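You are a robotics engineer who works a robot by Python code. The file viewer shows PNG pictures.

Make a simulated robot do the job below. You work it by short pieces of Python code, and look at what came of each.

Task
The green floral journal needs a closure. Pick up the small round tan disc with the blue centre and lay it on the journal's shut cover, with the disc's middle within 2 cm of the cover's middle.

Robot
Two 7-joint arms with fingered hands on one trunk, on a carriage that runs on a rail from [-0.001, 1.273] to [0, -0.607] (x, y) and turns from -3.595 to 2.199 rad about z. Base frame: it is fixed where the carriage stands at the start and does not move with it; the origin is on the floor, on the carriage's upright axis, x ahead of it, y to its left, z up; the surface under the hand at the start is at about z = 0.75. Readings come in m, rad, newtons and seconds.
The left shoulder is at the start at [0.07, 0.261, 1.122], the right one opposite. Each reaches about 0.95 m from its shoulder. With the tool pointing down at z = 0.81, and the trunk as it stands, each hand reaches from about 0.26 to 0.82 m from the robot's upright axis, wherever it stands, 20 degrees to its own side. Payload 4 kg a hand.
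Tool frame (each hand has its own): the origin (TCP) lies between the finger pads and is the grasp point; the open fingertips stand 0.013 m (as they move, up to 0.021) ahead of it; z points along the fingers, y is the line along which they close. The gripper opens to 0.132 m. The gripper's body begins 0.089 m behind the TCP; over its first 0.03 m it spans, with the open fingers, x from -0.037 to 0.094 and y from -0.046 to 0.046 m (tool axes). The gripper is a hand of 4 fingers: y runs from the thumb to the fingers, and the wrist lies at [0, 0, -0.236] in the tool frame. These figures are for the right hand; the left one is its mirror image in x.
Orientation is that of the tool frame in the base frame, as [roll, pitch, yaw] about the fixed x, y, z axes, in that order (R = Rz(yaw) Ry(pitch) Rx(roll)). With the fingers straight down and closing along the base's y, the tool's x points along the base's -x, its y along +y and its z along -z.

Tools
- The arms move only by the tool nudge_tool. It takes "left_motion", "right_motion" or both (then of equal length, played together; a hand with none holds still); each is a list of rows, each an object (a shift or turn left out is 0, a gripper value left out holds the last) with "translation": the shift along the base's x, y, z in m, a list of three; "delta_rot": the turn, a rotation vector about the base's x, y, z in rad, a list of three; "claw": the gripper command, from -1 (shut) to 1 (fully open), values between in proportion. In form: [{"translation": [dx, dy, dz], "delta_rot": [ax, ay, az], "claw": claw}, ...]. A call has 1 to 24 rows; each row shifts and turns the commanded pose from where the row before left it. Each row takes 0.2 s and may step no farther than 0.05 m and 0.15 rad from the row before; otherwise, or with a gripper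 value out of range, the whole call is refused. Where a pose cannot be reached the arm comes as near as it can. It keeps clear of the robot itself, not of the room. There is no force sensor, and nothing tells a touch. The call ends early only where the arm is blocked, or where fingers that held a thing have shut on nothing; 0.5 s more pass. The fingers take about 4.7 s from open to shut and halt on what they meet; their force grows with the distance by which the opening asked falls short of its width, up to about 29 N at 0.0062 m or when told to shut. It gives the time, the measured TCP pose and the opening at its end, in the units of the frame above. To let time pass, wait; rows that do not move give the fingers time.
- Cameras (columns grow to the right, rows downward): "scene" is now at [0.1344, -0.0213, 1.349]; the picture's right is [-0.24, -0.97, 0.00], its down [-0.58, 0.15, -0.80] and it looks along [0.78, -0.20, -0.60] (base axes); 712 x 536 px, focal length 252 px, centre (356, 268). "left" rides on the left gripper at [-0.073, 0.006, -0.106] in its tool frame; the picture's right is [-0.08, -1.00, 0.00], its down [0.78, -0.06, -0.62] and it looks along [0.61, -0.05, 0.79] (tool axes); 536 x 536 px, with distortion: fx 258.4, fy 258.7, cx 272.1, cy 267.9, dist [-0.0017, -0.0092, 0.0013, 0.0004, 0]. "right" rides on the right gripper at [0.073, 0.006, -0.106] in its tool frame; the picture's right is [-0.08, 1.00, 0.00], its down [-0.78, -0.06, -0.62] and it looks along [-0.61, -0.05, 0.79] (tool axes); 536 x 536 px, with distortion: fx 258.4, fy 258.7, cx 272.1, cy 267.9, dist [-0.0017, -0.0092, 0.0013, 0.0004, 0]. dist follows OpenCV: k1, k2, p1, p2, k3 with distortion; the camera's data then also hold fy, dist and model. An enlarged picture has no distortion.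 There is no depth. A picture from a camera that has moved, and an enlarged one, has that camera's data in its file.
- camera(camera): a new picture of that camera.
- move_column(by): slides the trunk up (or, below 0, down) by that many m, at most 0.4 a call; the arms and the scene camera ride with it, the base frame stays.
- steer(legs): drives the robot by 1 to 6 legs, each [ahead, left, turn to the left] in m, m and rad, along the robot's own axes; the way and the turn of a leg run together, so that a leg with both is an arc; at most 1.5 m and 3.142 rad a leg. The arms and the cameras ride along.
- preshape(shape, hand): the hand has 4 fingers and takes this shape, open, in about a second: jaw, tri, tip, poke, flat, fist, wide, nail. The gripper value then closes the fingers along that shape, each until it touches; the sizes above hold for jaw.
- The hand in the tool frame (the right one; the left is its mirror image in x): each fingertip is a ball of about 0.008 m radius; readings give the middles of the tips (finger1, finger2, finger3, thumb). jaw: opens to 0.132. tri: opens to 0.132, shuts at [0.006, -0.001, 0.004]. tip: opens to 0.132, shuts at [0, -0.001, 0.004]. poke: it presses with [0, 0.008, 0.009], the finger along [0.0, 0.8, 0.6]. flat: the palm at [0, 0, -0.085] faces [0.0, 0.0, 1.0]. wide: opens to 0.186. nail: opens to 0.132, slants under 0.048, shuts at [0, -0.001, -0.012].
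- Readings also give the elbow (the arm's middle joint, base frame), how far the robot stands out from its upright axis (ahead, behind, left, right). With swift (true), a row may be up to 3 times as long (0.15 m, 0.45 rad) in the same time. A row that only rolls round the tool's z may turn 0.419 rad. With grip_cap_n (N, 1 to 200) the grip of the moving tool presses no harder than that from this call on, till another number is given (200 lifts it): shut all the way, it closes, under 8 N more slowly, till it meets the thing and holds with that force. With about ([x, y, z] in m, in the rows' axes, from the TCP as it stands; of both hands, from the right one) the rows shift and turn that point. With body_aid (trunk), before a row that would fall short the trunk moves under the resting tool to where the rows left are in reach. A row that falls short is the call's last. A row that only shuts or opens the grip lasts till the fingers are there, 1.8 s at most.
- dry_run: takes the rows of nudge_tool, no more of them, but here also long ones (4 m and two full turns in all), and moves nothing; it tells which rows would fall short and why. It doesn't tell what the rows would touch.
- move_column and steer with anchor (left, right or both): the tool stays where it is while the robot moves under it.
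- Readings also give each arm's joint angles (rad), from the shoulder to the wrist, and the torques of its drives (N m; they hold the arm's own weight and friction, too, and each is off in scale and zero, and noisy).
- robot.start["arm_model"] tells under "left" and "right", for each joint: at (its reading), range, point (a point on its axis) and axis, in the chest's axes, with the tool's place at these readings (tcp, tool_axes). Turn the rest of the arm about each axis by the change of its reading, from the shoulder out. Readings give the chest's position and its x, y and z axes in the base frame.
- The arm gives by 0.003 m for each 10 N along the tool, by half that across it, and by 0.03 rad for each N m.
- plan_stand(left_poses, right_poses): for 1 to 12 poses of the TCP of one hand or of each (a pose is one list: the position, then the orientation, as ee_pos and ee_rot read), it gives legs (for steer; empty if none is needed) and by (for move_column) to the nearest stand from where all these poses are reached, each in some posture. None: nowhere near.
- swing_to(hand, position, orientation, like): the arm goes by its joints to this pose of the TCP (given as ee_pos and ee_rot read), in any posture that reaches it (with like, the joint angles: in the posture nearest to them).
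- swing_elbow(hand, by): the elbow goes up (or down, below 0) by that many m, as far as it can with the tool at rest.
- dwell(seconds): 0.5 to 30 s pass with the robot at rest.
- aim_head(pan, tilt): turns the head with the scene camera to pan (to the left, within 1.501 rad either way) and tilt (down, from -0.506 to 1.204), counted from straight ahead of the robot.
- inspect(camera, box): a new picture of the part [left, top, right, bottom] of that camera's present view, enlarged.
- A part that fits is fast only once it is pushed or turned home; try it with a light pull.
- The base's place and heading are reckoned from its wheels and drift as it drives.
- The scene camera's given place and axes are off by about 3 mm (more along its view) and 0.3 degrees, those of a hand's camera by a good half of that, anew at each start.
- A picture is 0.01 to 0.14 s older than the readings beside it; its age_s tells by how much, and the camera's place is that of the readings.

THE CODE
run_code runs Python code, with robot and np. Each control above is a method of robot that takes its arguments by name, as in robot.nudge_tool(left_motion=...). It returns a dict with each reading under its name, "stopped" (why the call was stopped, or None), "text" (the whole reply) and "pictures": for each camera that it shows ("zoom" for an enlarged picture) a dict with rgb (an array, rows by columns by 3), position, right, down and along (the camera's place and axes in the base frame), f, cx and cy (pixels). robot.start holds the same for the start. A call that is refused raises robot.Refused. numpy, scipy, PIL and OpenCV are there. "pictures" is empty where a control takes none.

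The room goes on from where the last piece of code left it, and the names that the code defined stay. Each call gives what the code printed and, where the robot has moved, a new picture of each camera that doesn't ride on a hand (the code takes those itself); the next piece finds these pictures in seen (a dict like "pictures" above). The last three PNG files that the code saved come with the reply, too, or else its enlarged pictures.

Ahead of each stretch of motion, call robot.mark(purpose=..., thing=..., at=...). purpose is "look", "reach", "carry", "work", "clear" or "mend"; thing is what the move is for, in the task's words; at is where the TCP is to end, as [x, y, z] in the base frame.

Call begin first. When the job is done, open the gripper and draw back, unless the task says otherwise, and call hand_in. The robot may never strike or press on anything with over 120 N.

Request:
begin()

```text
The code runs in /workdir/runs/start0.
time_s: 0.0
left_ee_pos: [0.6481, 0.1004, 1.0023]
left_ee_rot: [-3.141, 0.0, 3.141]
left_opening: 0.1318
left_shape: jaw
left_fingertips: [[-0.0233, 0.0736, 0.0051], [0.0002, 0.0743, 0.0058], [0.0227, 0.0741, 0.0052], [-0.0002, -0.0763, 0.0041]]
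left_joint angles: [1.724, 0.309, -1.496, 1.035, -1.506, 1.749, -0.834]
left_joint torques: [23.23, 1.26, 2.71, -1.64, 1.17, -0.4, 0.31]
left_elbow: [0.429, 0.3451, 1.1787]
right_ee_pos: [0.5273, -0.4127, 1.0374]
right_ee_rot: [-3.14, 0.0, 3.141]
right_opening: 0.1321
right_shape: jaw
right_fingertips: [[0.0229, 0.074, 0.005], [0.0001, 0.0739, 0.0054], [-0.0228, 0.0743, 0.005], [0.0004, -0.0751, 0.0037]]
right_joint angles: [1.559, 1.073, -1.121, 1.534, -1.595, 2.011, 2.025]
right_joint torques: [15.43, 0.68, 8.14, -0.16, 0.73, 0.07, -0.07]
right_elbow: [0.2736, -0.5758, 1.1302]
trunk travel left (down, up): [-0.599, 0.341]
robot x, y, heading: [-0.0001, -0.002, -0.004]
stands out: [0.748, 0.219, 1.483, 0.817]
chest position: [0.0001, 0.0002, 1.1216]
chest axes: [[1.0, 0.0, 0.0], [0.0, 1.0, 0.0], [0.0, 0.0, 1.0]]
head pan, tilt: [-0.248, 0.641]
at 0 s; pictures: scene
```

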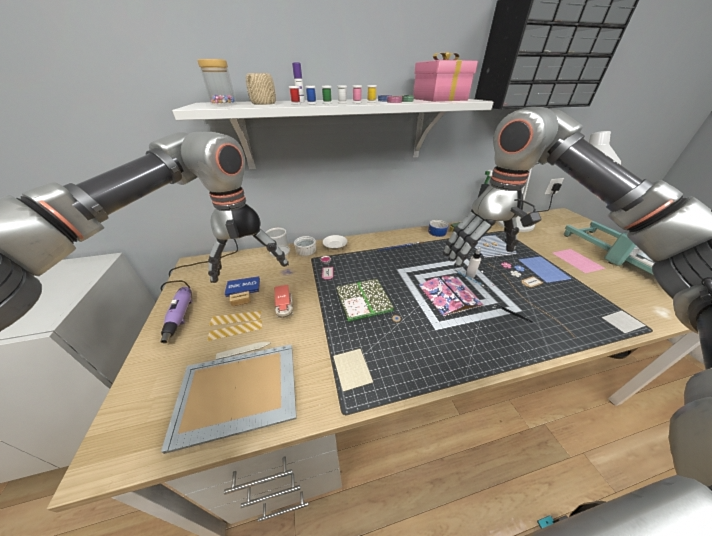

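```python
print(robot.start.keys())
p=robot.start['pictures']['scene']
print({k:v for k,v in p.items() if k!='rgb'})
z1=robot.inspect(camera='scene',box=[320,255,430,345])
print(z1['text'])
z2=robot.inspect(camera='scene',box=[376,304,416,334])
z3=robot.inspect(camera='scene',box=[440,220,620,350])
print(robot.start['arm_model'])
```

```text
dict_keys(['stopped', 'text', 'time_s', 'left_ee_pos', 'left_ee_rot', 'left_opening', 'left_shape', 'left_fingertips', 'left_joint angles', 'left_joint torques', 'left_elbow', 'right_ee_pos', 'right_ee_rot', 'right_opening', 'right_shape', 'right_fingertips', 'right_joint angles', 'right_joint torques', 'right_elbow', 'trunk travel left (down, up)', 'robot x, y, heading', 'stands out', 'chest position', 'chest axes', 'head pan, tilt', 'pictures', 'arm_model'])
{'position': array([ 0.1344, -0.0213,  1.349 ]), 'right': array([-0.2449, -0.9695,  0.    ]), 'down': array([-0.5794,  0.1463, -0.8018]), 'along': array([ 0.7774, -0.1964, -0.5976]), 'f': 252.5, 'cx': 356.0, 'cy': 268.0, 'age_s': 0.051}
5.96 times; it has an f, cx and cy of its own
{'left': {'at': [1.72386, 0.3084, -1.4961, 1.03428, -1.50604, 1.74917, -0.83374], 'range': [[-1.15192, 2.96706], [-0.40143, 2.56563], [-2.56563, 2.56563], [0.03491, 2.51327], [-2.86234, 2.86234], [-2.00713, 2.00713], [-3.00197, 3.00197]], 'point': [[0.07, 0.1879, 0.0], [0.07, 0.261, 0.0], [0.1753, 0.2949, 0.0163], [0.4299, 0.3444, 0.0579], [0.5277, 0.2978, 0.0787], [0.6479, 0.1012, 0.1185], [0.6479, 0.1013, 0.0635]], 'axis': [[0.0, -1.0, 0.0], [-0.1525, 0.0, 0.9883], [-0.9417, -0.3036, -0.1454], [0.1745, -0.071, -0.9821], [-0.7287, 0.6614, -0.1773], [0.6721, 0.7405, 0.0], [0.0001, -0.0001, 1.0]], 'slides': [False, False, False, False, False, False, False], 'tcp': [0.6479, 0.1013, -0.1179], 'tool_axes':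 [[-1.0, 0.0, 0.0001], [0.0, 1.0, 0.0001], [-0.0001, 0.0001, -1.0]]}, 'right': {'at': [1.5584, 1.07268, -1.12033, 1.53362, -1.59506, 2.00992, 2.02476], 'range': [[-1.15192, 2.96706], [-0.40143, 2.56563], [-2.56563, 2.56563], [0.03491, 2.51327], [-2.86234, 2.86234], [-2.00713, 2.00713], [-3.00197, 3.00197]], 'point': [[0.07, -0.188, 0.0], [0.07, -0.2611, 0.0], [0.1234, -0.3592, -0.0007], [0.2729, -0.5749, 0.0111], [0.373, -0.5609, 0.0554], [0.5273, -0.4135, 0.1509], [0.5273, -0.4135, 0.0959]], 'axis': [[0.0, -1.0, 0.0], [-0.0124, 0.0, -0.9999], [0.4777, -0.8785, -0.0059], [-0.3714, -0.2081, 0.9049], [0.8134, 0.3971, 0.4251], [-0.4386, 0.8987, -0.0002], [0.0, -0.0002, -1.0]], 'slides': [False, False, False, False, False, False, False], 'tcp': [0.5273, -0.4135, -0.0854], 'tool_axes': [[-1.0, -0.0002, 0.0], [-0.0002, 1.0, -0.0002], [0.0, -0.0002, -1.0]]}}
at 0 s; pictures: 002_zoom.png, 003_zoom.png, 004_zoom.png
```

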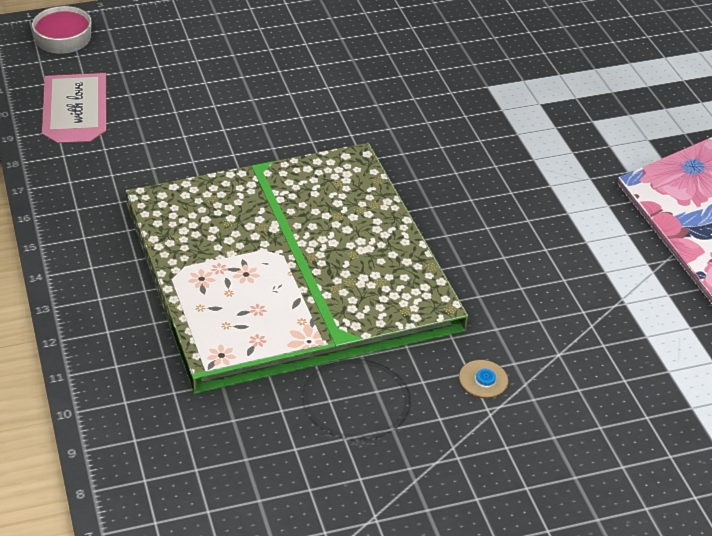

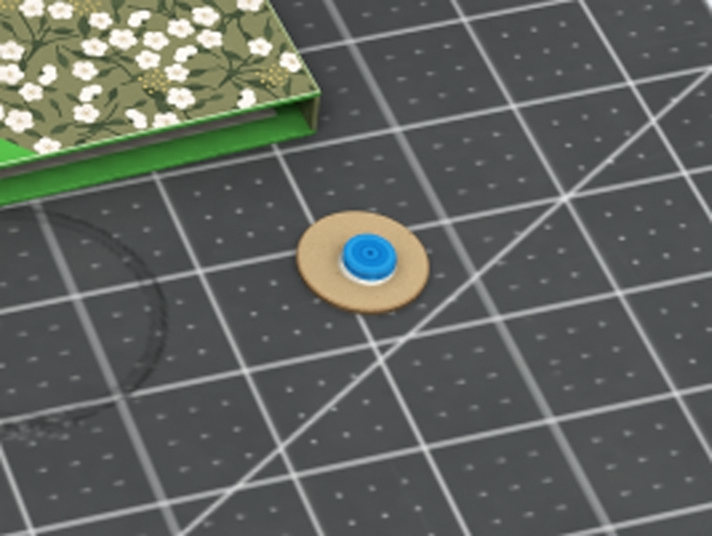

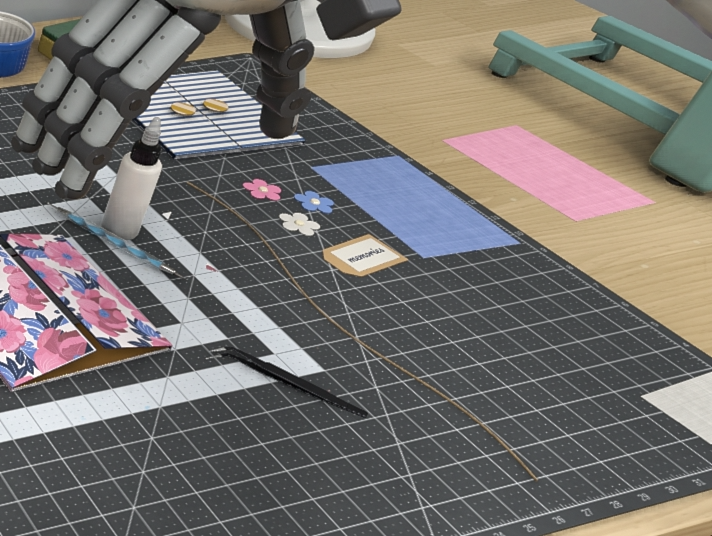

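```python
from PIL import Image
import cv2
def ray(p,u,v):
    if 'dist' in p:
        K=np.array([[p['f'],0,p['cx']],[0,p['fy'],p['cy']],[0,0,1.]])
        x,y=cv2.undistortPoints(np.array([[[u,v]]],float),K,np.array(p['dist'],float))[0,0]
    else:
        x=(u-p['cx'])/p['f'];y=(v-p['cy'])/p['f']
    d=np.array(p['right'])*x+np.array(p['down'])*y+np.array(p['along'])
    return np.array(p['position']),d/np.linalg.norm(d)
def onz(p,u,v,z):
    o,d=ray(p,u,v);return o+d*(z-o[2])/d[2]
def proj(p,X):
    d=np.array(X)-p['position'];x=d@p['right']/(d@p['along']);y=d@p['down']/(d@p['along'])
    return np.array([p['cx']+p['f']*x,p['cy']+p.get('fy',p['f'])*y])
def tri(rs):
    A=np.zeros((3,3));b=np.zeros(3)
    for o,d in rs:
        M=np.eye(3)-np.outer(d,d);A+=M;b+=M@o
    X=np.linalg.solve(A,b)
    return X,[np.linalg.norm(np.cross(X-o,d)) for o,d in rs]
Z1=z1['pictures']['zoom'];Z2=z2['pictures']['zoom']
print({k:v for k,v in Z1.items() if k!='rgb'})
for n,(u,v) in dict(disc=(484,378),a=(127,191),b=(369,144),c=(467,315),d=(194,375),d0=(196,393),c0=(465,331)).items(): print(n,onz(Z1,u,v,0.752))
for n,(u,v) in dict(l=(297,257),r=(430,267),t=(355,211),b=(372,313)).items(): print(n,onz(Z2,u,v,0.752))
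L=robot.camera(camera='left')['pictures']['left'];Rr=robot.camera(camera='right')['pictures']['right']
print({k:v for k,v in L.items() if k!='rgb'})
Image.fromarray(L['rgb']).save('l.png');Image.fromarray(Rr['rgb']).save('r.png')
```

```text
{'position': array([ 0.1344, -0.0213,  1.349 ]), 'right': array([-0.2449, -0.9695,  0.    ]), 'down': array([-0.5794,  0.1463, -0.8018]), 'along': array([ 0.7774, -0.1964, -0.5976]), 'f': 1503.7, 'cx': 242.8, 'cy': 77.4, 'age_s': 0.051}
disc [ 0.62458982 -0.27546955  0.752     ]
a [ 0.81694828 -0.12169857  0.752     ]
b [ 0.82387809 -0.2771128   0.752     ]
c [ 0.66961563 -0.28327586  0.752     ]
d [ 0.6638224  -0.12864208  0.752     ]
d0 [ 0.65152755 -0.12693692  0.752     ]
c0 [ 0.65862764 -0.2779073   0.752     ]
l [ 0.62841001 -0.26304163  0.752     ]
r [ 0.61965223 -0.28721941  0.752     ]
t [ 0.63689651 -0.2784265   0.752     ]
b [ 0.61149335 -0.27195259  0.752     ]
{'position': array([0.7199, 0.1068, 1.1106]), 'right': array([ 7.75e-02, -9.97e-01,  6.00e-04]), 'down': array([-0.7848, -0.0606,  0.6167]), 'along': array([-0.6148, -0.0483, -0.7872]), 'f': 258.4, 'cx': 272.1, 'cy': 267.9, 'fy': 258.7, 'dist': array([-0.0017, -0.0092,  0.0013,  0.0004,  0.    ]), 'model': 'radial', 'age_s': 0.037}
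at 0 s; pictures: l.png, r.png
```

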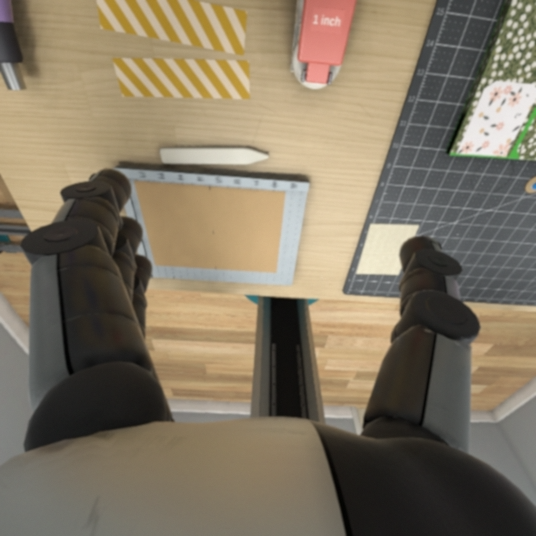

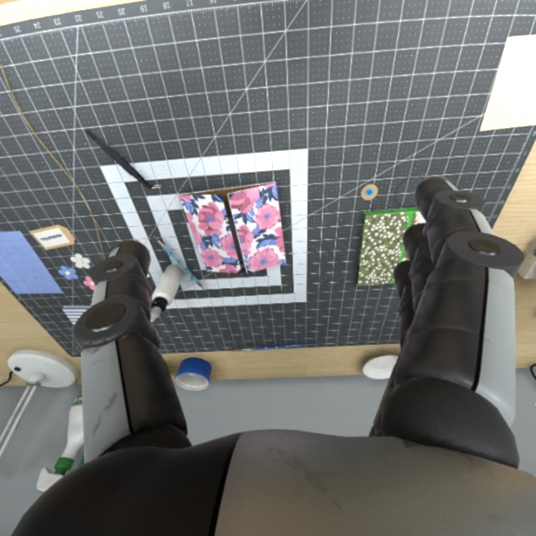

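```python
ZR=robot.inspect(camera='right',box=[335,170,435,290])['pictures']['zoom']
ZR2=robot.inspect(camera='right',box=[345,167,395,217])['pictures']['zoom']
ZL=robot.inspect(camera='left',box=[436,110,536,210])['pictures']['zoom']
for Z in (ZR,ZR2,ZL): print({k:v for k,v in Z.items() if k!='rgb'},Z['rgb'].shape)
```

```text
{'position': array([ 0.4538, -0.4079,  1.1448]), 'right': array([ 0.0773,  0.997 , -0.001 ]), 'down': array([ 0.7848, -0.0602,  0.6168]), 'along': array([ 0.6149, -0.0484, -0.7871]), 'f': 1150.5, 'cx': -236.2, 'cy': 437.9, 'age_s': 0.033} (536, 536, 3)
{'position': array([ 0.4538, -0.4079,  1.1448]), 'right': array([ 0.0773,  0.997 , -0.001 ]), 'down': array([ 0.7848, -0.0602,  0.6168]), 'along': array([ 0.6149, -0.0484, -0.7871]), 'f': 2757.1, 'cx': -778.5, 'cy': 1079.3, 'age_s': 0.033} (536, 536, 3)
{'position': array([0.7199, 0.1068, 1.1106]), 'right': array([ 7.75e-02, -9.97e-01,  6.00e-04]), 'down': array([-0.7848, -0.0606,  0.6167]), 'along': array([-0.6148, -0.0483, -0.7872]), 'f': 1309.1, 'cx': -832.7, 'cy': 825.8, 'age_s': 0.037} (536, 536, 3)
at 0 s; pictures: 007_zoom.png, 008_zoom.png, 009_zoom.png
```

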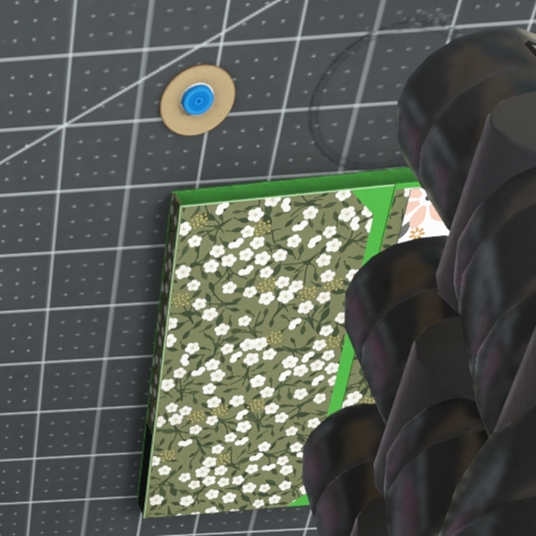

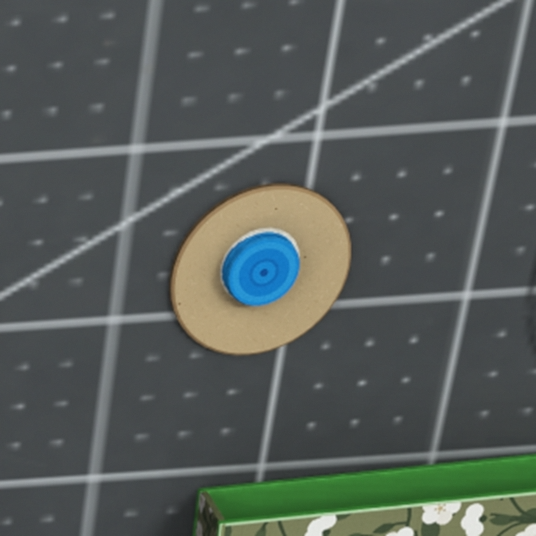

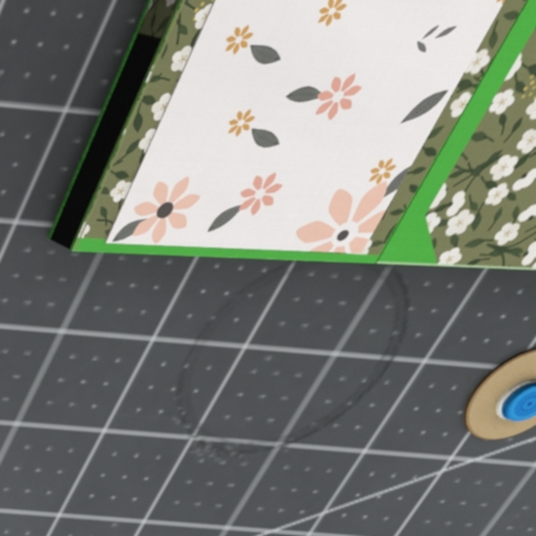

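```python
print('blue',tri([ray(Z2,370,253),ray(ZR2,264,272),ray(ZL,529,403)]))
print('blue RL',tri([ray(ZR2,264,272),ray(ZL,529,403)]))
print('blue RS',tri([ray(ZR2,264,272),ray(Z2,370,253)]))
print('grid',tri([ray(Z2,377,346),ray(ZR2,319,135)]))
print('grid2',tri([ray(Z2,566,197),ray(ZR,64,125)]))
print('c',tri([ray(Z2,319,92),ray(ZR2,219,524)]))
print('b',tri([ray(Z1,369,144),ray(ZR,145,517)]))
print('d',tri([ray(Z1,194,375),ray(ZL,73,250)]))
print('mid',tri([ray(Z1,332,346),ray(ZL,379,262),ray(ZR,394,184)]))
for z in (0.75,0.752,0.755):
  print(z)
  for n,Z,pts in (('R',ZR2,[(319,135),(137,150),(503,123),(467,296),(113,320),(97,475)]),):
    P=np.array([onz(Z,*q,z) for q in pts]);print(P.round(4))
  print('disc',[onz(ZR2,*q,z).round(4) for q in [(171,290),(351,247),(281,184),(240,354)]])
for z in (0.765,0.768):
  C=np.array([onz(Z1,u,v,z) for u,v in [(127,191),(369,144),(467,315),(194,375)]]);print(C.round(4),C.mean(0))
```

```text
blue (array([ 0.61892101, -0.27196654,  0.76072503]), [np.float64(0.00150163355846062), np.float64(0.0015923903740670045), np.float64(0.0012932848822039711)])
blue RL (array([ 0.61931981, -0.27089023,  0.76058293]), [np.float64(0.0011128573031142764), np.float64(0.0011128573031141296)])
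blue RS (array([ 0.61636032, -0.27196998,  0.76411193]), [np.float64(0.000375704994646212), np.float64(0.0003757049946461238)])
grid (array([ 0.59812861, -0.26624805,  0.76016963]), [np.float64(0.0008435174932456446), np.float64(0.0008435174932457512)])
grid2 (array([ 0.62338361, -0.3161461 ,  0.76032715]), [np.float64(0.00014146165274566002), np.float64(0.00014146165274588486)])
c (array([ 0.65244735, -0.27493488,  0.77088058]), [np.float64(0.00017942320954708867), np.float64(0.00017942320954697947)])
b (array([ 0.80157182, -0.26877239,  0.77150264]), [np.float64(0.00014515883165769401), np.float64(0.00014515883165782352)])
d (array([ 0.64995911, -0.12522534,  0.76690627]), [np.float64(0.000827840523790084), np.float64(0.0008278405237899607)])
mid (array([ 0.65209556, -0.20002035,  0.76795557]), [np.float64(0.00039685634716521965), np.float64(0.0012943108779392566), np.float64(0.0010105107935835646)])
0.75
[[ 0.6028 -0.262   0.75  ]
 [ 0.603  -0.2877  0.75  ]
 [ 0.6031 -0.2361  0.75  ]
 [ 0.6288 -0.236   0.75  ]
 [ 0.6286 -0.2881  0.75  ]
 [ 0.6538 -0.2875  0.75  ]]
disc [array([ 0.6245, -0.28  ,  0.75  ]), array([ 0.6199, -0.2545,  0.75  ]), array([ 0.6096, -0.2663,  0.75  ]), array([ 0.6355, -0.2683,  0.75  ])]
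0.752
[[ 0.602  -0.2627  0.752 ]
 [ 0.6022 -0.2883  0.752 ]
 [ 0.6023 -0.2369  0.752 ]
 [ 0.6279 -0.2369  0.752 ]
 [ 0.6277 -0.2887  0.752 ]
 [ 0.6528 -0.2881  0.752 ]]
disc [array([ 0.6236, -0.2807,  0.752 ]), array([ 0.6191, -0.2553,  0.752 ]), array([ 0.6088, -0.267 ,  0.752 ]), array([ 0.6345, -0.269 ,  0.752 ])]
0.755
[[ 0.6009 -0.2638  0.755 ]
 [ 0.6011 -0.2893  0.755 ]
 [ 0.6012 -0.2382  0.755 ]
 [ 0.6266 -0.2382  0.755 ]
 [ 0.6264 -0.2896  0.755 ]
 [ 0.6513 -0.289   0.755 ]]
disc [array([ 0.6224, -0.2817,  0.755 ]), array([ 0.6178, -0.2565,  0.755 ]), array([ 0.6076, -0.2681,  0.755 ]), array([ 0.6332, -0.2701,  0.755 ])]
[[ 0.8021 -0.1195  0.765 ]
 [ 0.8089 -0.2715  0.765 ]
 [ 0.658  -0.2776  0.765 ]
 [ 0.6523 -0.1263  0.765 ]] [ 0.73030118 -0.19873263  0.765     ]
[[ 0.7987 -0.119   0.768 ]
 [ 0.8054 -0.2703  0.768 ]
 [ 0.6553 -0.2763  0.768 ]
 [ 0.6496 -0.1258  0.768 ]] [ 0.72724004 -0.19782116  0.768     ]
at 0 s; pictures: none, as the robot has not moved
```

```python
def projN(p,X):
    d=X-p['position'];w=d@p['along'];x=d@p['right']/w;y=d@p['down']/w
    if 'dist' in p:
        k1,k2,p1,p2,k3=p['dist'];r2=x*x+y*y;k=1+k1*r2+k2*r2**2
        x,y=x*k+2*p1*x*y+p2*(r2+2*x*x),y*k+p1*(r2+2*y*y)+2*p2*x*y
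    return p['cx']+p['f']*x,p['cy']+p.get('fy',p['f'])*y
def rect(p,x0,x1,y0,y1,z,res):
    xs=np.arange(x1,x0,-res);ys=np.arange(y1,y0,-res)
    X=np.stack([*np.meshgrid(xs,ys,indexing='ij'),np.full((len(xs),len(ys)),z)],-1)
    u,v=projN(p,X)
    return cv2.remap(p['rgb'],u.astype('f4'),v.astype('f4'),cv2.INTER_CUBIC),xs,ys
def period(prof,c):
    prof=prof-np.convolve(np.pad(prof,10,'edge'),np.ones(21)/21,'valid')
    best=[]
    for s in np.arange(0.024,0.027,0.00001):
        best.append((sum(abs((prof*np.exp(2j*np.pi*k*c/s)).sum())**2 for k in (1,2,3,4)),s))
    s=max(best)[1]
    ph=np.arange(0,s,0.0001);sc=[sum((prof*np.cos(2*np.pi*k*(c-q)/s)).sum() for k in (1,2,3,4,5)) for q in ph]
    return round(s,5),round(ph[np.argmax(sc)],4)
ZS=robot.inspect(camera='scene',box=[360,300,540,410])['pictures']['zoom']
ZRw=robot.inspect(camera='right',box=[190,10,470,210])['pictures']['zoom']
ZLw=robot.inspect(camera='left',box=[380,140,536,300])['pictures']['zoom']
ims=[]
for n,Z,b in (('S',ZS,(0.46,0.55,-0.40,-0.17)),('R',ZRw,(0.46,0.55,-0.40,-0.17)),('L',ZLw,(0.55,0.64,-0.26,-0.09))):
    im,xs,ys=rect(Z,*b,0.755,0.0004);g=im.mean(2)
    px,py=period(g.mean(1),xs),period(g.mean(0),ys)
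    h=Z['position'][2]-0.755
    print(n,px,py,'z if inch',Z['position'][2]-h*0.0254/px[0],Z['position'][2]-h*0.0254/py[0])
    Image.fromarray(im).save(n+'.png')
```

```text
S (np.float64(0.02545), np.float64(0.0171)) (np.float64(0.02544), np.float64(0.0119)) z if inch 0.7561669941060905 0.755933962264151
R (np.float64(0.0256), np.float64(0.0125)) (np.float64(0.02544), np.float64(0.0158)) z if inch 0.7580453125 0.755612893081761
L (np.float64(0.02535), np.float64(0.0191)) (np.float64(0.02539), np.float64(0.0129)) z if inch 0.7542986193293886 0.7548599448601812
at 0 s; pictures: S.png, R.png, L.png
```

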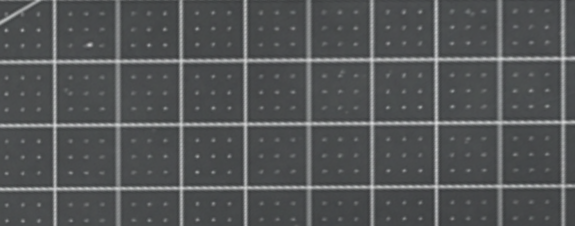

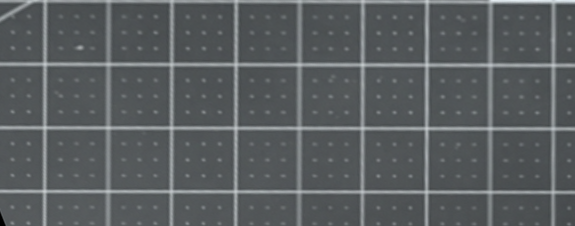

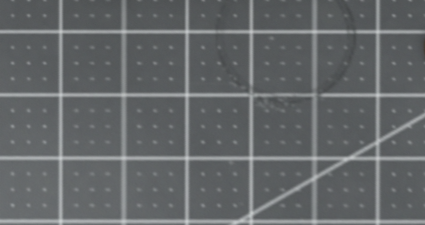

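```python
from scipy.spatial.transform import Rotation as Rot
robot.mark(purpose='reach',thing='small round tan disc with the blue centre',at=[0.620,-0.271,0.76])
r=robot.preshape(shape='nail',hand='right')
print(r['text'])
def rows(d,rot,n,claw=None,ease=True):
    t=np.linspace(0,1,n+1)
    s=(3*t**2-2*t**3)*0.7+0.3*t if ease else t
    w=np.diff(s);out=[]
    for i,k in enumerate(w):
        q={'translation':(np.array(d)*k).tolist(),'delta_rot':(np.array(rot)*k).tolist()}
        if claw is not None:q['claw']=float(claw)
        out.append(q)
    return out
p0=np.array(r['right_ee_pos'])
print(robot.dry_run(right_motion=rows(np.array([0.620,-0.271,0.76])-p0,[0,0,0.35],12))['text'])
```

```text
time_s: 0.9
left_ee_pos: [0.6481, 0.1004, 1.0023]
left_ee_rot: [-3.141, 0.0, 3.141]
left_opening: 0.1318
left_shape: jaw
left_fingertips: [[-0.0233, 0.0736, 0.0051], [0.0002, 0.0743, 0.0058], [0.0227, 0.0741, 0.0052], [-0.0002, -0.0763, 0.0041]]
left_joint angles: [1.724, 0.309, -1.496, 1.035, -1.506, 1.749, -0.834]
left_joint torques: [23.35, 1.15, 2.66, -1.82, 1.19, -0.42, 0.28]
left_elbow: [0.429, 0.3451, 1.1787]
right_ee_pos: [0.5273, -0.4127, 1.0373]
right_ee_rot: [-3.14, 0.0, 3.141]
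right_opening: 0.1322
right_shape: nail
right_fingertips: [[0.0232, 0.0989, -0.0101], [0.0001, 0.0739, 0.0054], [-0.0229, 0.1005, -0.0098], [-0.0002, -0.076, 0.0036]]
right_joint angles: [1.559, 1.073, -1.121, 1.534, -1.595, 2.011, 2.025]
right_joint torques: [15.5, 0.63, 8.27, -0.07, 0.75, 0.07, -0.04]
right_elbow: [0.2736, -0.5758, 1.1302]
trunk travel left (down, up): [-0.599, 0.341]
robot x, y, heading: [-0.0001, -0.002, -0.004]
stands out: [0.748, 0.219, 1.483, 0.817]
chest position: [0.0001, 0.0002, 1.1216]
chest axes: [[1.0, 0.0, 0.0], [0.0, 1.0, 0.0], [0.0, 0.0, 1.0]]
head pan, tilt: [-0.248, 0.641]
every row is in reach
right fingertips at the last pose, as now bent (base frame): [[0.564, -0.186, 0.769], [0.595, -0.202, 0.754], [0.607, -0.17, 0.769], [0.646, -0.343, 0.755]]
at 1 s; pictures: scene
```

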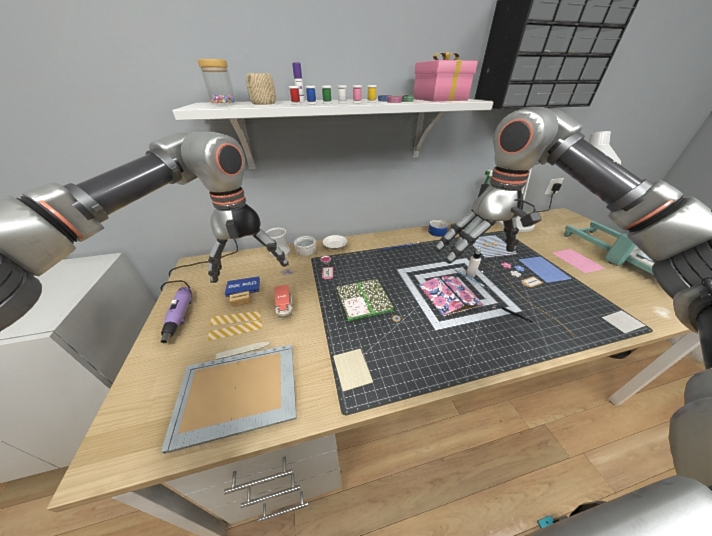

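```python
def show(r):
    for k in ('stopped','time_s','right_ee_pos','right_ee_rot','right_opening','right_fingertips','right_joint angles','right_joint torques','chest position'): print(k,r[k])
    R=Rot.from_euler('xyz',r['right_ee_rot']).as_matrix()
    T=np.array(r['right_fingertips'])@R.T+np.array(r['right_ee_pos']);print('tips',T.round(4),'mid',((T[1]+T[3])/2).round(4))
    return T
cl=lambda w:2*w/0.132-1
r=robot.nudge_tool(right_motion=rows(np.array([0.620,-0.270,0.80])-p0,[0,0,0.35],16,cl(0.036)))
T=show(r)
H1=robot.camera(camera='right')['pictures']['right'];Image.fromarray(H1['rgb']).save('h1.png')
u,v=proj(H1,[0.62,-0.271,0.757]);print(u,v)
HZ1=robot.inspect(camera='right',box=[int(u-90),int(v-70),int(u+90),int(v+110)])['pictures']['zoom'];Image.fromarray(HZ1['rgb']).save('hz1.png')
SZ1=robot.inspect(camera='scene',box=[350,275,450,350])['pictures']['zoom'];Image.fromarray(SZ1['rgb']).save('sz1.png')
```

```text
stopped None
time_s 4.5
right_ee_pos [0.6194, -0.2708, 0.7995]
right_ee_rot [3.141, -0.005, -2.79]
right_opening 0.0345
right_fingertips [[0.0233, 0.1031, -0.0117], [0.0004, 0.0259, -0.011], [-0.0227, 0.1032, -0.0113], [0.0, -0.0284, -0.012]]
right_joint angles [1.339, 0.714, -1.41, 1.312, -1.74, 1.538, 1.808]
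right_joint torques [19.99, 2.8, 8.68, 1.26, 0.76, 0.01, -0.02]
chest position [-0.0012, -0.0001, 1.1179]
tips [[ 0.5621 -0.182   0.8114]
 [ 0.6102 -0.2466  0.8105]
 [ 0.6052 -0.1661  0.8107]
 [ 0.6292 -0.2974  0.8115]] mid [ 0.6197 -0.272   0.811 ]
272.3113305810688 213.6589520728637
at 4 s; pictures: scene, h1.png, hz1.png, sz1.png
```

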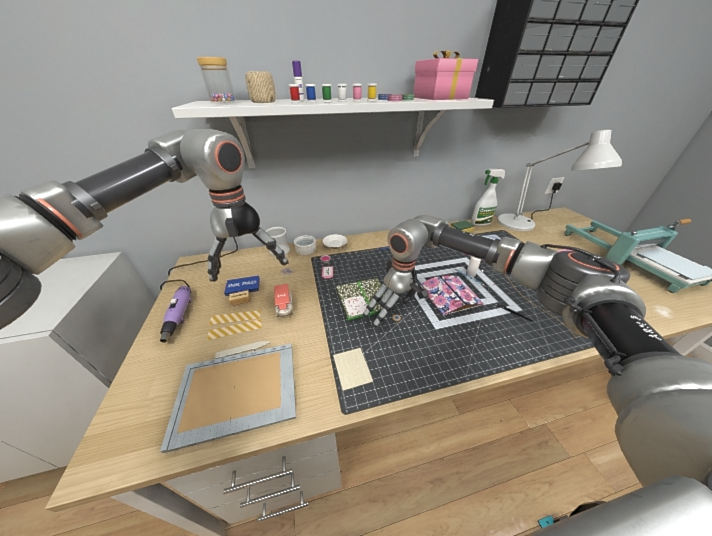

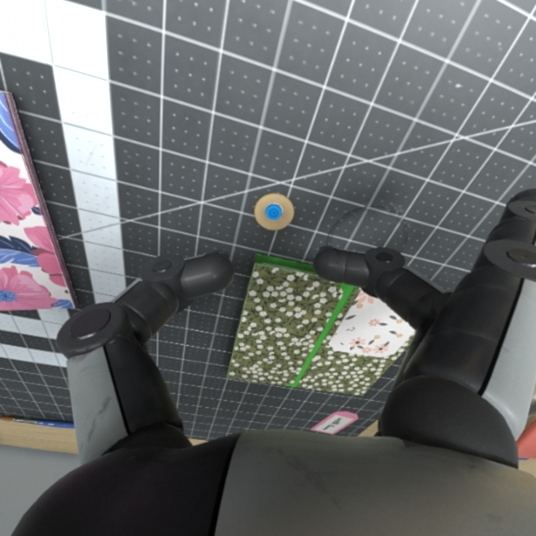

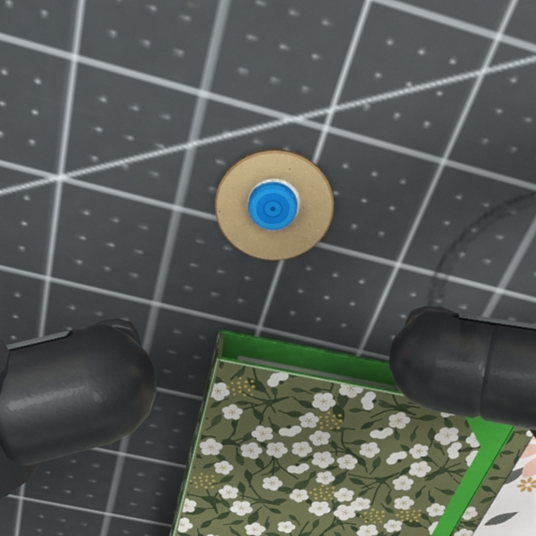

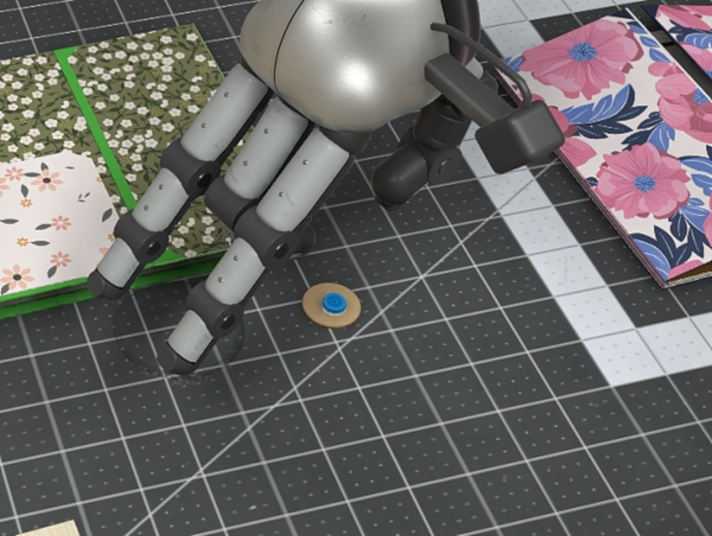

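```python
HW=robot.inspect(camera='right',box=[110,20,470,380])['pictures']['zoom']
im,xs,ys=rect(HW,0.535,0.61,-0.33,-0.21,0.755,0.0003);g=im.mean(2)
px,py=period(g.mean(1),xs),period(g.mean(0),ys);h=HW['position'][2]-0.755
print(px,py,HW['position'][2]-h*0.0254/px[0],HW['position'][2]-h*0.0254/py[0])
print('blue',tri([ray(ZR2,264,272),ray(HZ1,273,209)]),tri([ray(ZL,529,403),ray(HZ1,273,209)]))
print('grid',tri([ray(ZR2,319,135),ray(HZ1,327,126)]),tri([ray(ZR,64,125),ray(HZ1,61,178)]))
print('c',tri([ray(ZR2,219,524),ray(HZ1,217,359)]))
def discfit(Z,z,c,rad=0.02):
    im,xs,ys=rect(Z,c[0]-rad,c[0]+rad,c[1]-rad,c[1]+rad,z,0.0001)
    f=im.astype(int);m=((f[...,0]-f[...,2]>25)&(f[...,0]>120)).astype('u1')
    cs,_=cv2.findContours(m,cv2.RETR_EXTERNAL,cv2.CHAIN_APPROX_NONE);cn=max(cs,key=cv2.contourArea)
    (u,v),(a,b),_=cv2.fitEllipse(cn);return round(xs[0]-v*1e-4,4),round(ys[0]-u*1e-4,4),round(a*1e-4,4),round(b*1e-4,4)
for z in (0.754,0.756,0.758): print(z,discfit(HZ1,z,[0.62,-0.27]),discfit(ZR2,z,[0.62,-0.27]),discfit(Z2,z,[0.62,-0.272]))
im,xs,ys=rect(H1,0.58,0.84,-0.33,-0.07,0.768,0.0004);Image.fromarray(im).save('top.png')
for t in T: print(proj(HZ1,t),proj(SZ1,t))
```

```text
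(np.float64(0.02533), np.float64(0.0174)) (np.float64(0.0254), np.float64(0.0148)) 0.7545774575602053 0.755
blue (array([ 0.61763836, -0.2708131 ,  0.76122366]), [np.float64(0.000306334240249641), np.float64(0.00030633424024992603)]) (array([ 0.61911517, -0.27127974,  0.7599335 ]), [np.float64(0.0012756165739245611), np.float64(0.0012756165739246253)])
grid (array([ 0.59885296, -0.2653139 ,  0.75913057]), [np.float64(0.0004627278614631911), np.float64(0.0004627278614633081)]) (array([ 0.62550769, -0.31492718,  0.7553476 ]), [np.float64(0.00019738580401113494), np.float64(0.00019738580401141564)])
c (array([ 0.65464548, -0.27353623,  0.7665606 ]), [np.float64(0.00031414873563844365), np.float64(0.00031414873563824063)])
0.754 (np.float64(0.6202), np.float64(-0.2698), 0.0255, 0.0256) (np.float64(0.6209), np.float64(-0.2687), 0.0254, 0.0255) (np.float64(0.6229), np.float64(-0.2743), 0.0254, 0.0259)
0.756 (np.float64(0.6192), np.float64(-0.2701), 0.0252, 0.0253) (np.float64(0.62), np.float64(-0.2694), 0.0252, 0.0253) (np.float64(0.6212), np.float64(-0.2734), 0.0253, 0.0258)
0.758 (np.float64(0.6183), np.float64(-0.2704), 0.0248, 0.0249) (np.float64(0.6192), np.float64(-0.2701), 0.0251, 0.0252) (np.float64(0.6196), np.float64(-0.2725), 0.0252, 0.0257)
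[1033.86866289  174.45240384] [177.06691394 363.57966043]
[435.86074418 346.87098432] [292.4094281  245.39640744]
[887.7085438  429.43633085] [105.74633973 289.95943541]
[ 93.02625379 373.75292614] [390.26298175 190.27401051]
at 4 s; pictures: top.png
```

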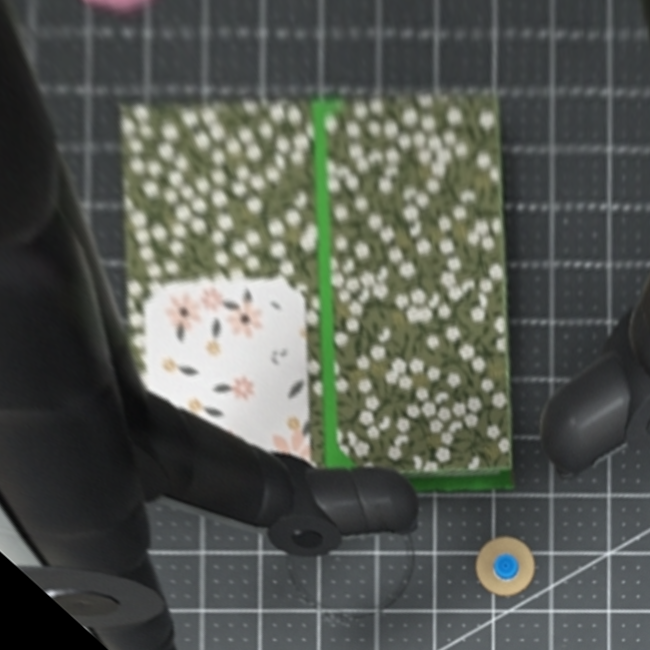

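```python
r=robot.nudge_tool(right_motion=rows([-0.0005,0.0016,0.757-0.7995],[0,0,0],5))
T=show(r)
def look(tag,c):
    H=robot.camera(camera='right')['pictures']['right'];u,v=proj(H,c)
    HZ=robot.inspect(camera='right',box=[int(u-85),int(v-85),int(u+85),int(v+85)])['pictures']['zoom'];Image.fromarray(HZ['rgb']).save('hz%s.png'%tag)
    S=robot.camera(camera='scene')['pictures']['scene'];u,v=proj(S,c)
    SZ=robot.inspect(camera='scene',box=[int(u-45),int(v-34),int(u+45),int(v+34)])['pictures']['zoom'];Image.fromarray(SZ['rgb']).save('sz%s.png'%tag)
    return HZ,SZ
HZ2,SZ2=look('2',[0.6192,-0.2701,0.756])
LZ2=robot.inspect(camera='left',box=[446,140,536,230])['pictures']['zoom'];Image.fromarray(LZ2['rgb']).save('lz2.png')
for z in (0.754,0.756,0.758): print(z,discfit(HZ2,z,[0.62,-0.27]))
```

```text
stopped None
time_s 6.0
right_ee_pos [0.6183, -0.2693, 0.7577]
right_ee_rot [-3.14, -0.004, -2.791]
right_opening 0.0345
right_fingertips [[0.0233, 0.1031, -0.0117], [0.0004, 0.0259, -0.011], [-0.0227, 0.1032, -0.0113], [0.0, -0.0284, -0.012]]
right_joint angles [1.278, 0.698, -1.424, 1.283, -1.772, 1.47, 1.799]
right_joint torques [19.81, 2.94, 8.63, 1.02, 0.79, -0.01, -0.04]
chest position [-0.0013, -0.0002, 1.1179]
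tips [[ 0.561  -0.1804  0.7693]
 [ 0.6091 -0.2451  0.7687]
 [ 0.6042 -0.1645  0.7687]
 [ 0.6281 -0.2959  0.7697]] mid [ 0.6186 -0.2705  0.7692]
0.754 (np.float64(0.6202), np.float64(-0.2699), 0.0254, 0.0257)
0.756 (np.float64(0.6189), np.float64(-0.2702), 0.0249, 0.0252)
0.758 (np.float64(0.6176), np.float64(-0.2705), 0.0244, 0.0247)
at 6 s; pictures: scene, hz2.png, sz2.png, lz2.png
```

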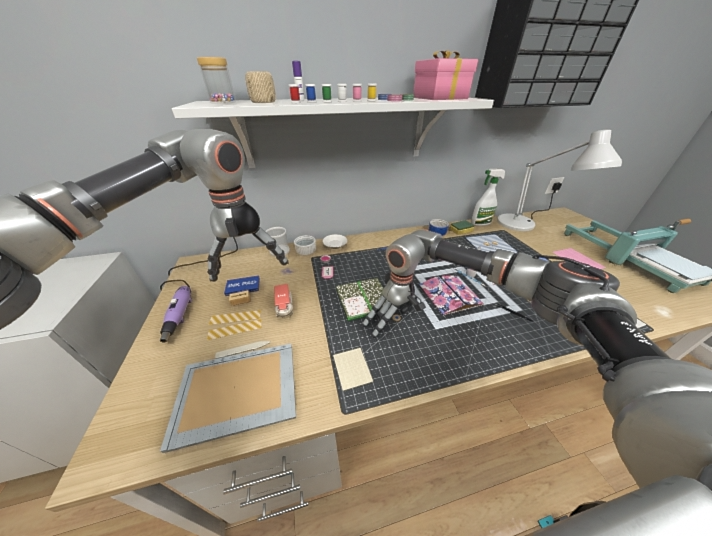

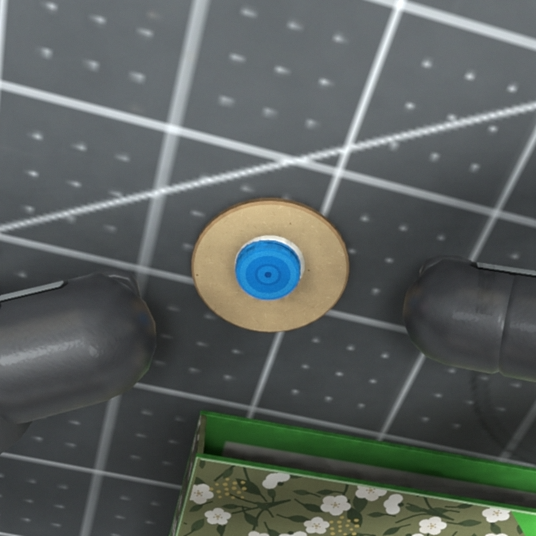

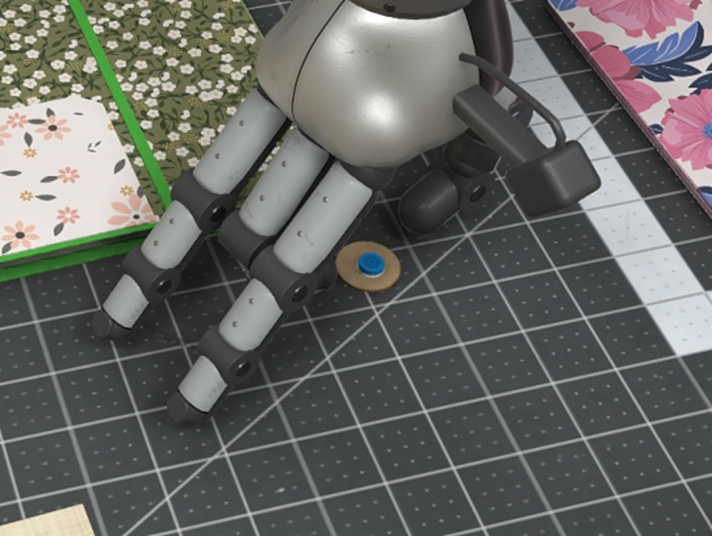

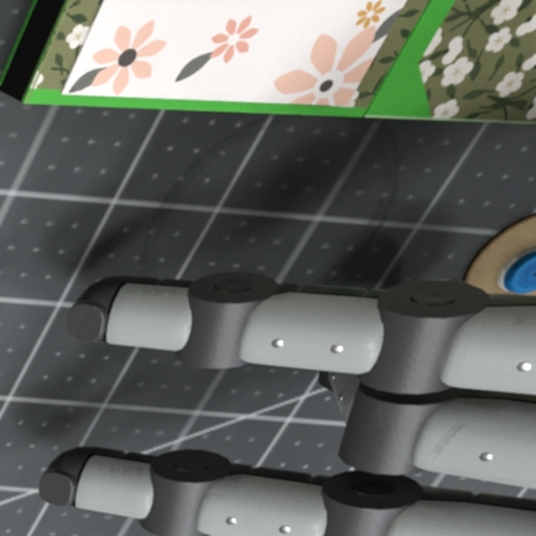

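```python
a=onz(HZ2,156,338,0.7697);b=onz(HZ2,403,316,0.7687);print(a,b,(a+b)/2)
r=robot.nudge_tool(right_motion=rows([0.001,0.0,-0.006],[0,0,0],2,ease=False))
T=show(r)
HZ3,SZ3=look('3',[0.6192,-0.2701,0.756])
for z in (0.754,0.756): print(z,discfit(HZ3,z,[0.62,-0.27]))
```

```text
[ 0.626437   -0.28567622  0.7697    ] [ 0.61328998 -0.25120661  0.7687    ] [ 0.61986349 -0.26844141  0.7692    ]
stopped None
time_s 6.7
right_ee_pos [0.6194, -0.2688, 0.7515]
right_ee_rot [-3.14, -0.006, -2.791]
right_opening 0.0345
right_fingertips [[0.0233, 0.1031, -0.0117], [0.0004, 0.0259, -0.011], [-0.0227, 0.1032, -0.0113], [0.0, -0.0284, -0.012]]
right_joint angles [1.271, 0.691, -1.426, 1.269, -1.777, 1.461, 1.794]
right_joint torques [20.11, 3.24, 8.5, 1.64, 0.78, 0.01, -0.01]
chest position [-0.0012, -0.0002, 1.1179]
tips [[ 0.5622 -0.1799  0.7632]
 [ 0.6102 -0.2446  0.7625]
 [ 0.6053 -0.164   0.7625]
 [ 0.6292 -0.2954  0.7635]] mid [ 0.6197 -0.27    0.763 ]
0.754 (np.float64(0.6209), np.float64(-0.2692), 0.0252, 0.0258)
0.756 (np.float64(0.6195), np.float64(-0.2695), 0.0247, 0.0253)
at 7 s; pictures: scene, hz3.png, sz3.png
```

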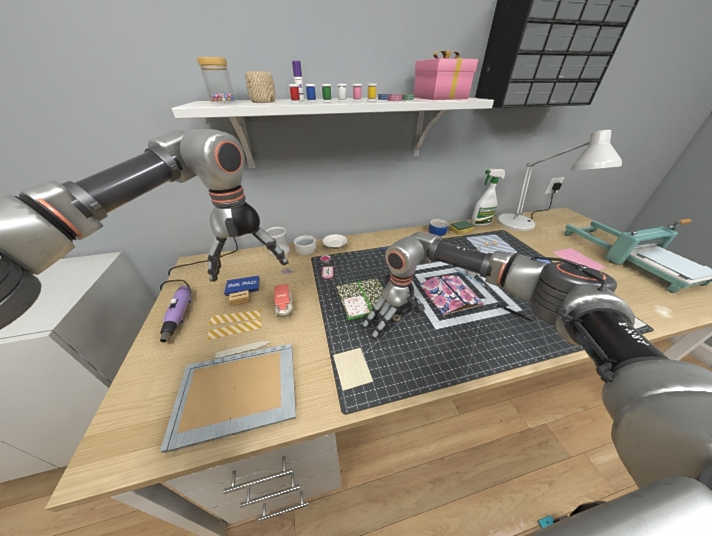

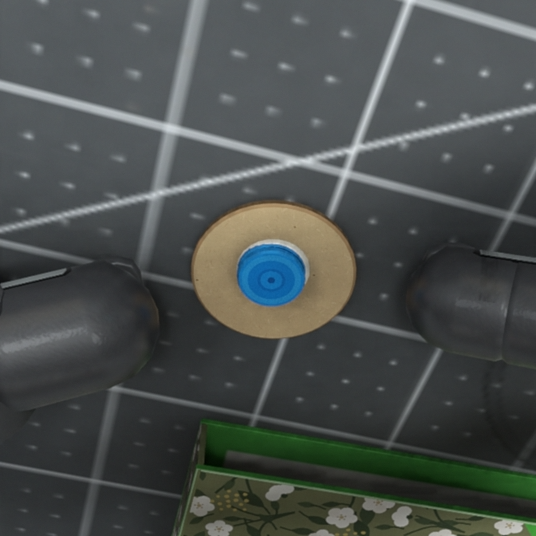

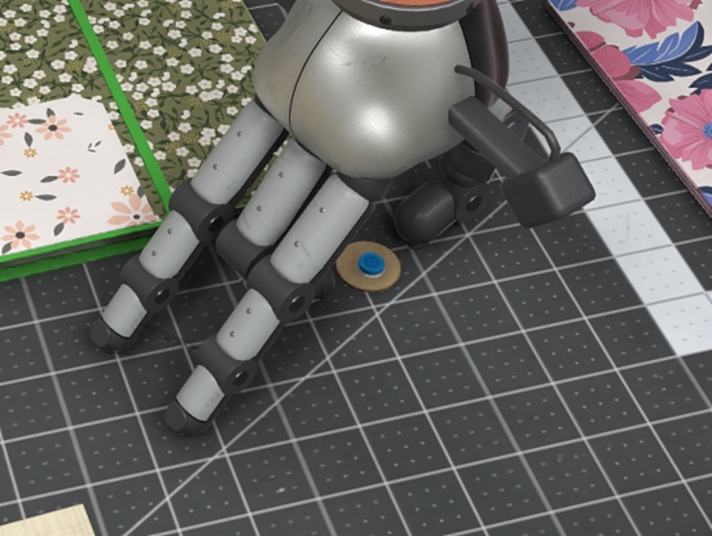

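```python
r=robot.nudge_tool(right_motion=rows([0.0004,-0.0005,-0.0025],[0,0,0],1,ease=False))
T=show(r)
HZ4,SZ4=look('4',[0.6192,-0.2701,0.756])
for z in (0.754,0.756): print(z,discfit(HZ4,z,[0.62,-0.27]))
```

```text
stopped None
time_s 7.3
right_ee_pos [0.6207, -0.2701, 0.7501]
right_ee_rot [-3.14, -0.003, -2.791]
right_opening 0.0353
right_fingertips [[0.0233, 0.1031, -0.0117], [0.0004, 0.0259, -0.011], [-0.0227, 0.1032, -0.0113], [0.0, -0.0284, -0.012]]
right_joint angles [1.264, 0.689, -1.431, 1.26, -1.778, 1.447, 1.787]
right_joint torques [18.09, 3.06, 7.55, 1.35, 0.61, 0.09, -0.04]
chest position [-0.0004, 0.0004, 1.122]
tips [[ 0.5634 -0.1812  0.7617]
 [ 0.6115 -0.2459  0.7611]
 [ 0.6066 -0.1654  0.7612]
 [ 0.6305 -0.2967  0.7621]] mid [ 0.621  -0.2713  0.7616]
0.754 (np.float64(0.6206), np.float64(-0.2689), 0.0252, 0.0256)
0.756 (np.float64(0.6192), np.float64(-0.2693), 0.0247, 0.0251)
at 7 s; pictures: scene, hz4.png, sz4.png
```

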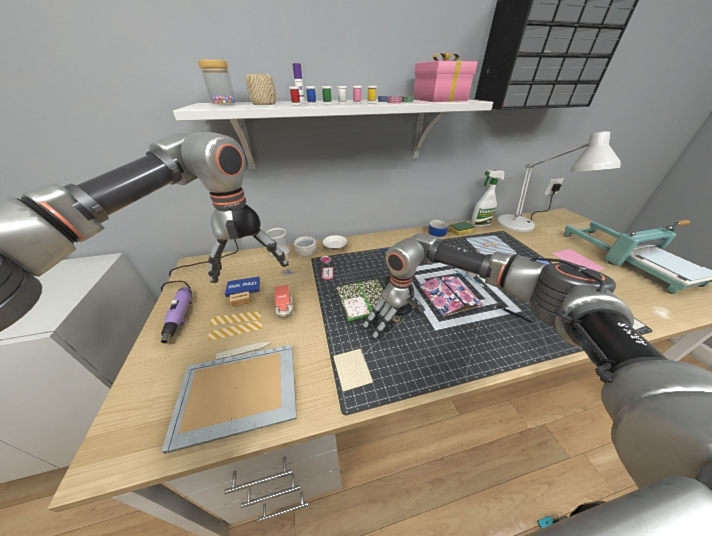

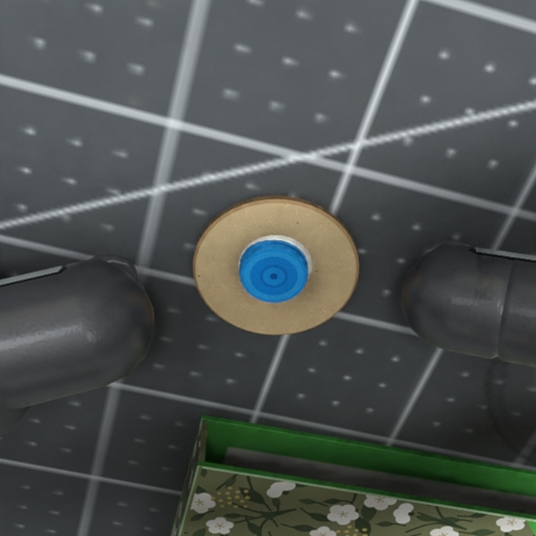

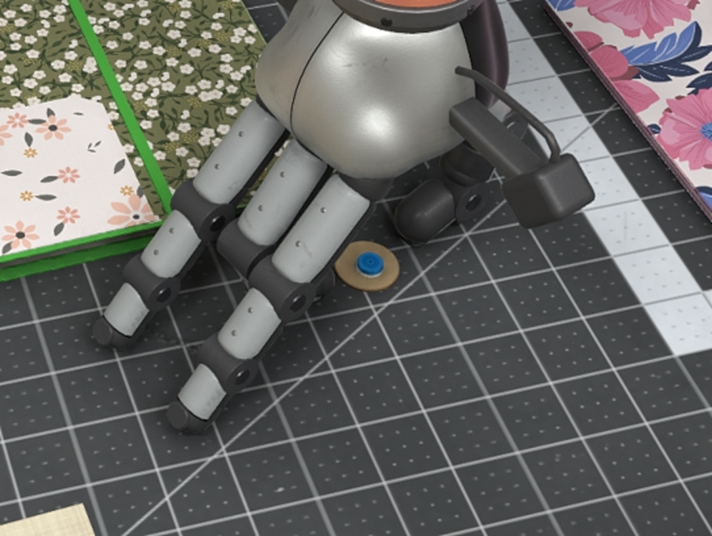

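```python
r=robot.nudge_tool(right_motion=[{'claw':-1}],grip_cap_n=5)
T=show(r)
HZ5,SZ5=look('5',[0.6192,-0.2701,0.756])
```

```text
stopped None
time_s 9.0
right_ee_pos [0.6207, -0.269, 0.7498]
right_ee_rot [3.138, -0.002, -2.79]
right_opening 0.0175
right_fingertips [[0.0222, 0.0986, -0.009], [-0.0001, 0.0157, -0.0103], [-0.0226, 0.0997, -0.0089], [0.0001, -0.0196, -0.0124]]
right_joint angles [1.264, 0.691, -1.429, 1.26, -1.775, 1.447, 1.785]
right_joint torques [17.83, 4.07, 7.28, 0.18, 0.18, 0.1, -0.07]
chest position [-0.0003, 0.0004, 1.1219]
tips [[ 0.5659 -0.1841  0.7592]
 [ 0.6154 -0.2543  0.7602]
 [ 0.6076 -0.1676  0.759 ]
 [ 0.6274 -0.2875  0.7621]] mid [ 0.6214 -0.2709  0.7611]
at 9 s; pictures: scene, hz5.png, sz5.png
```

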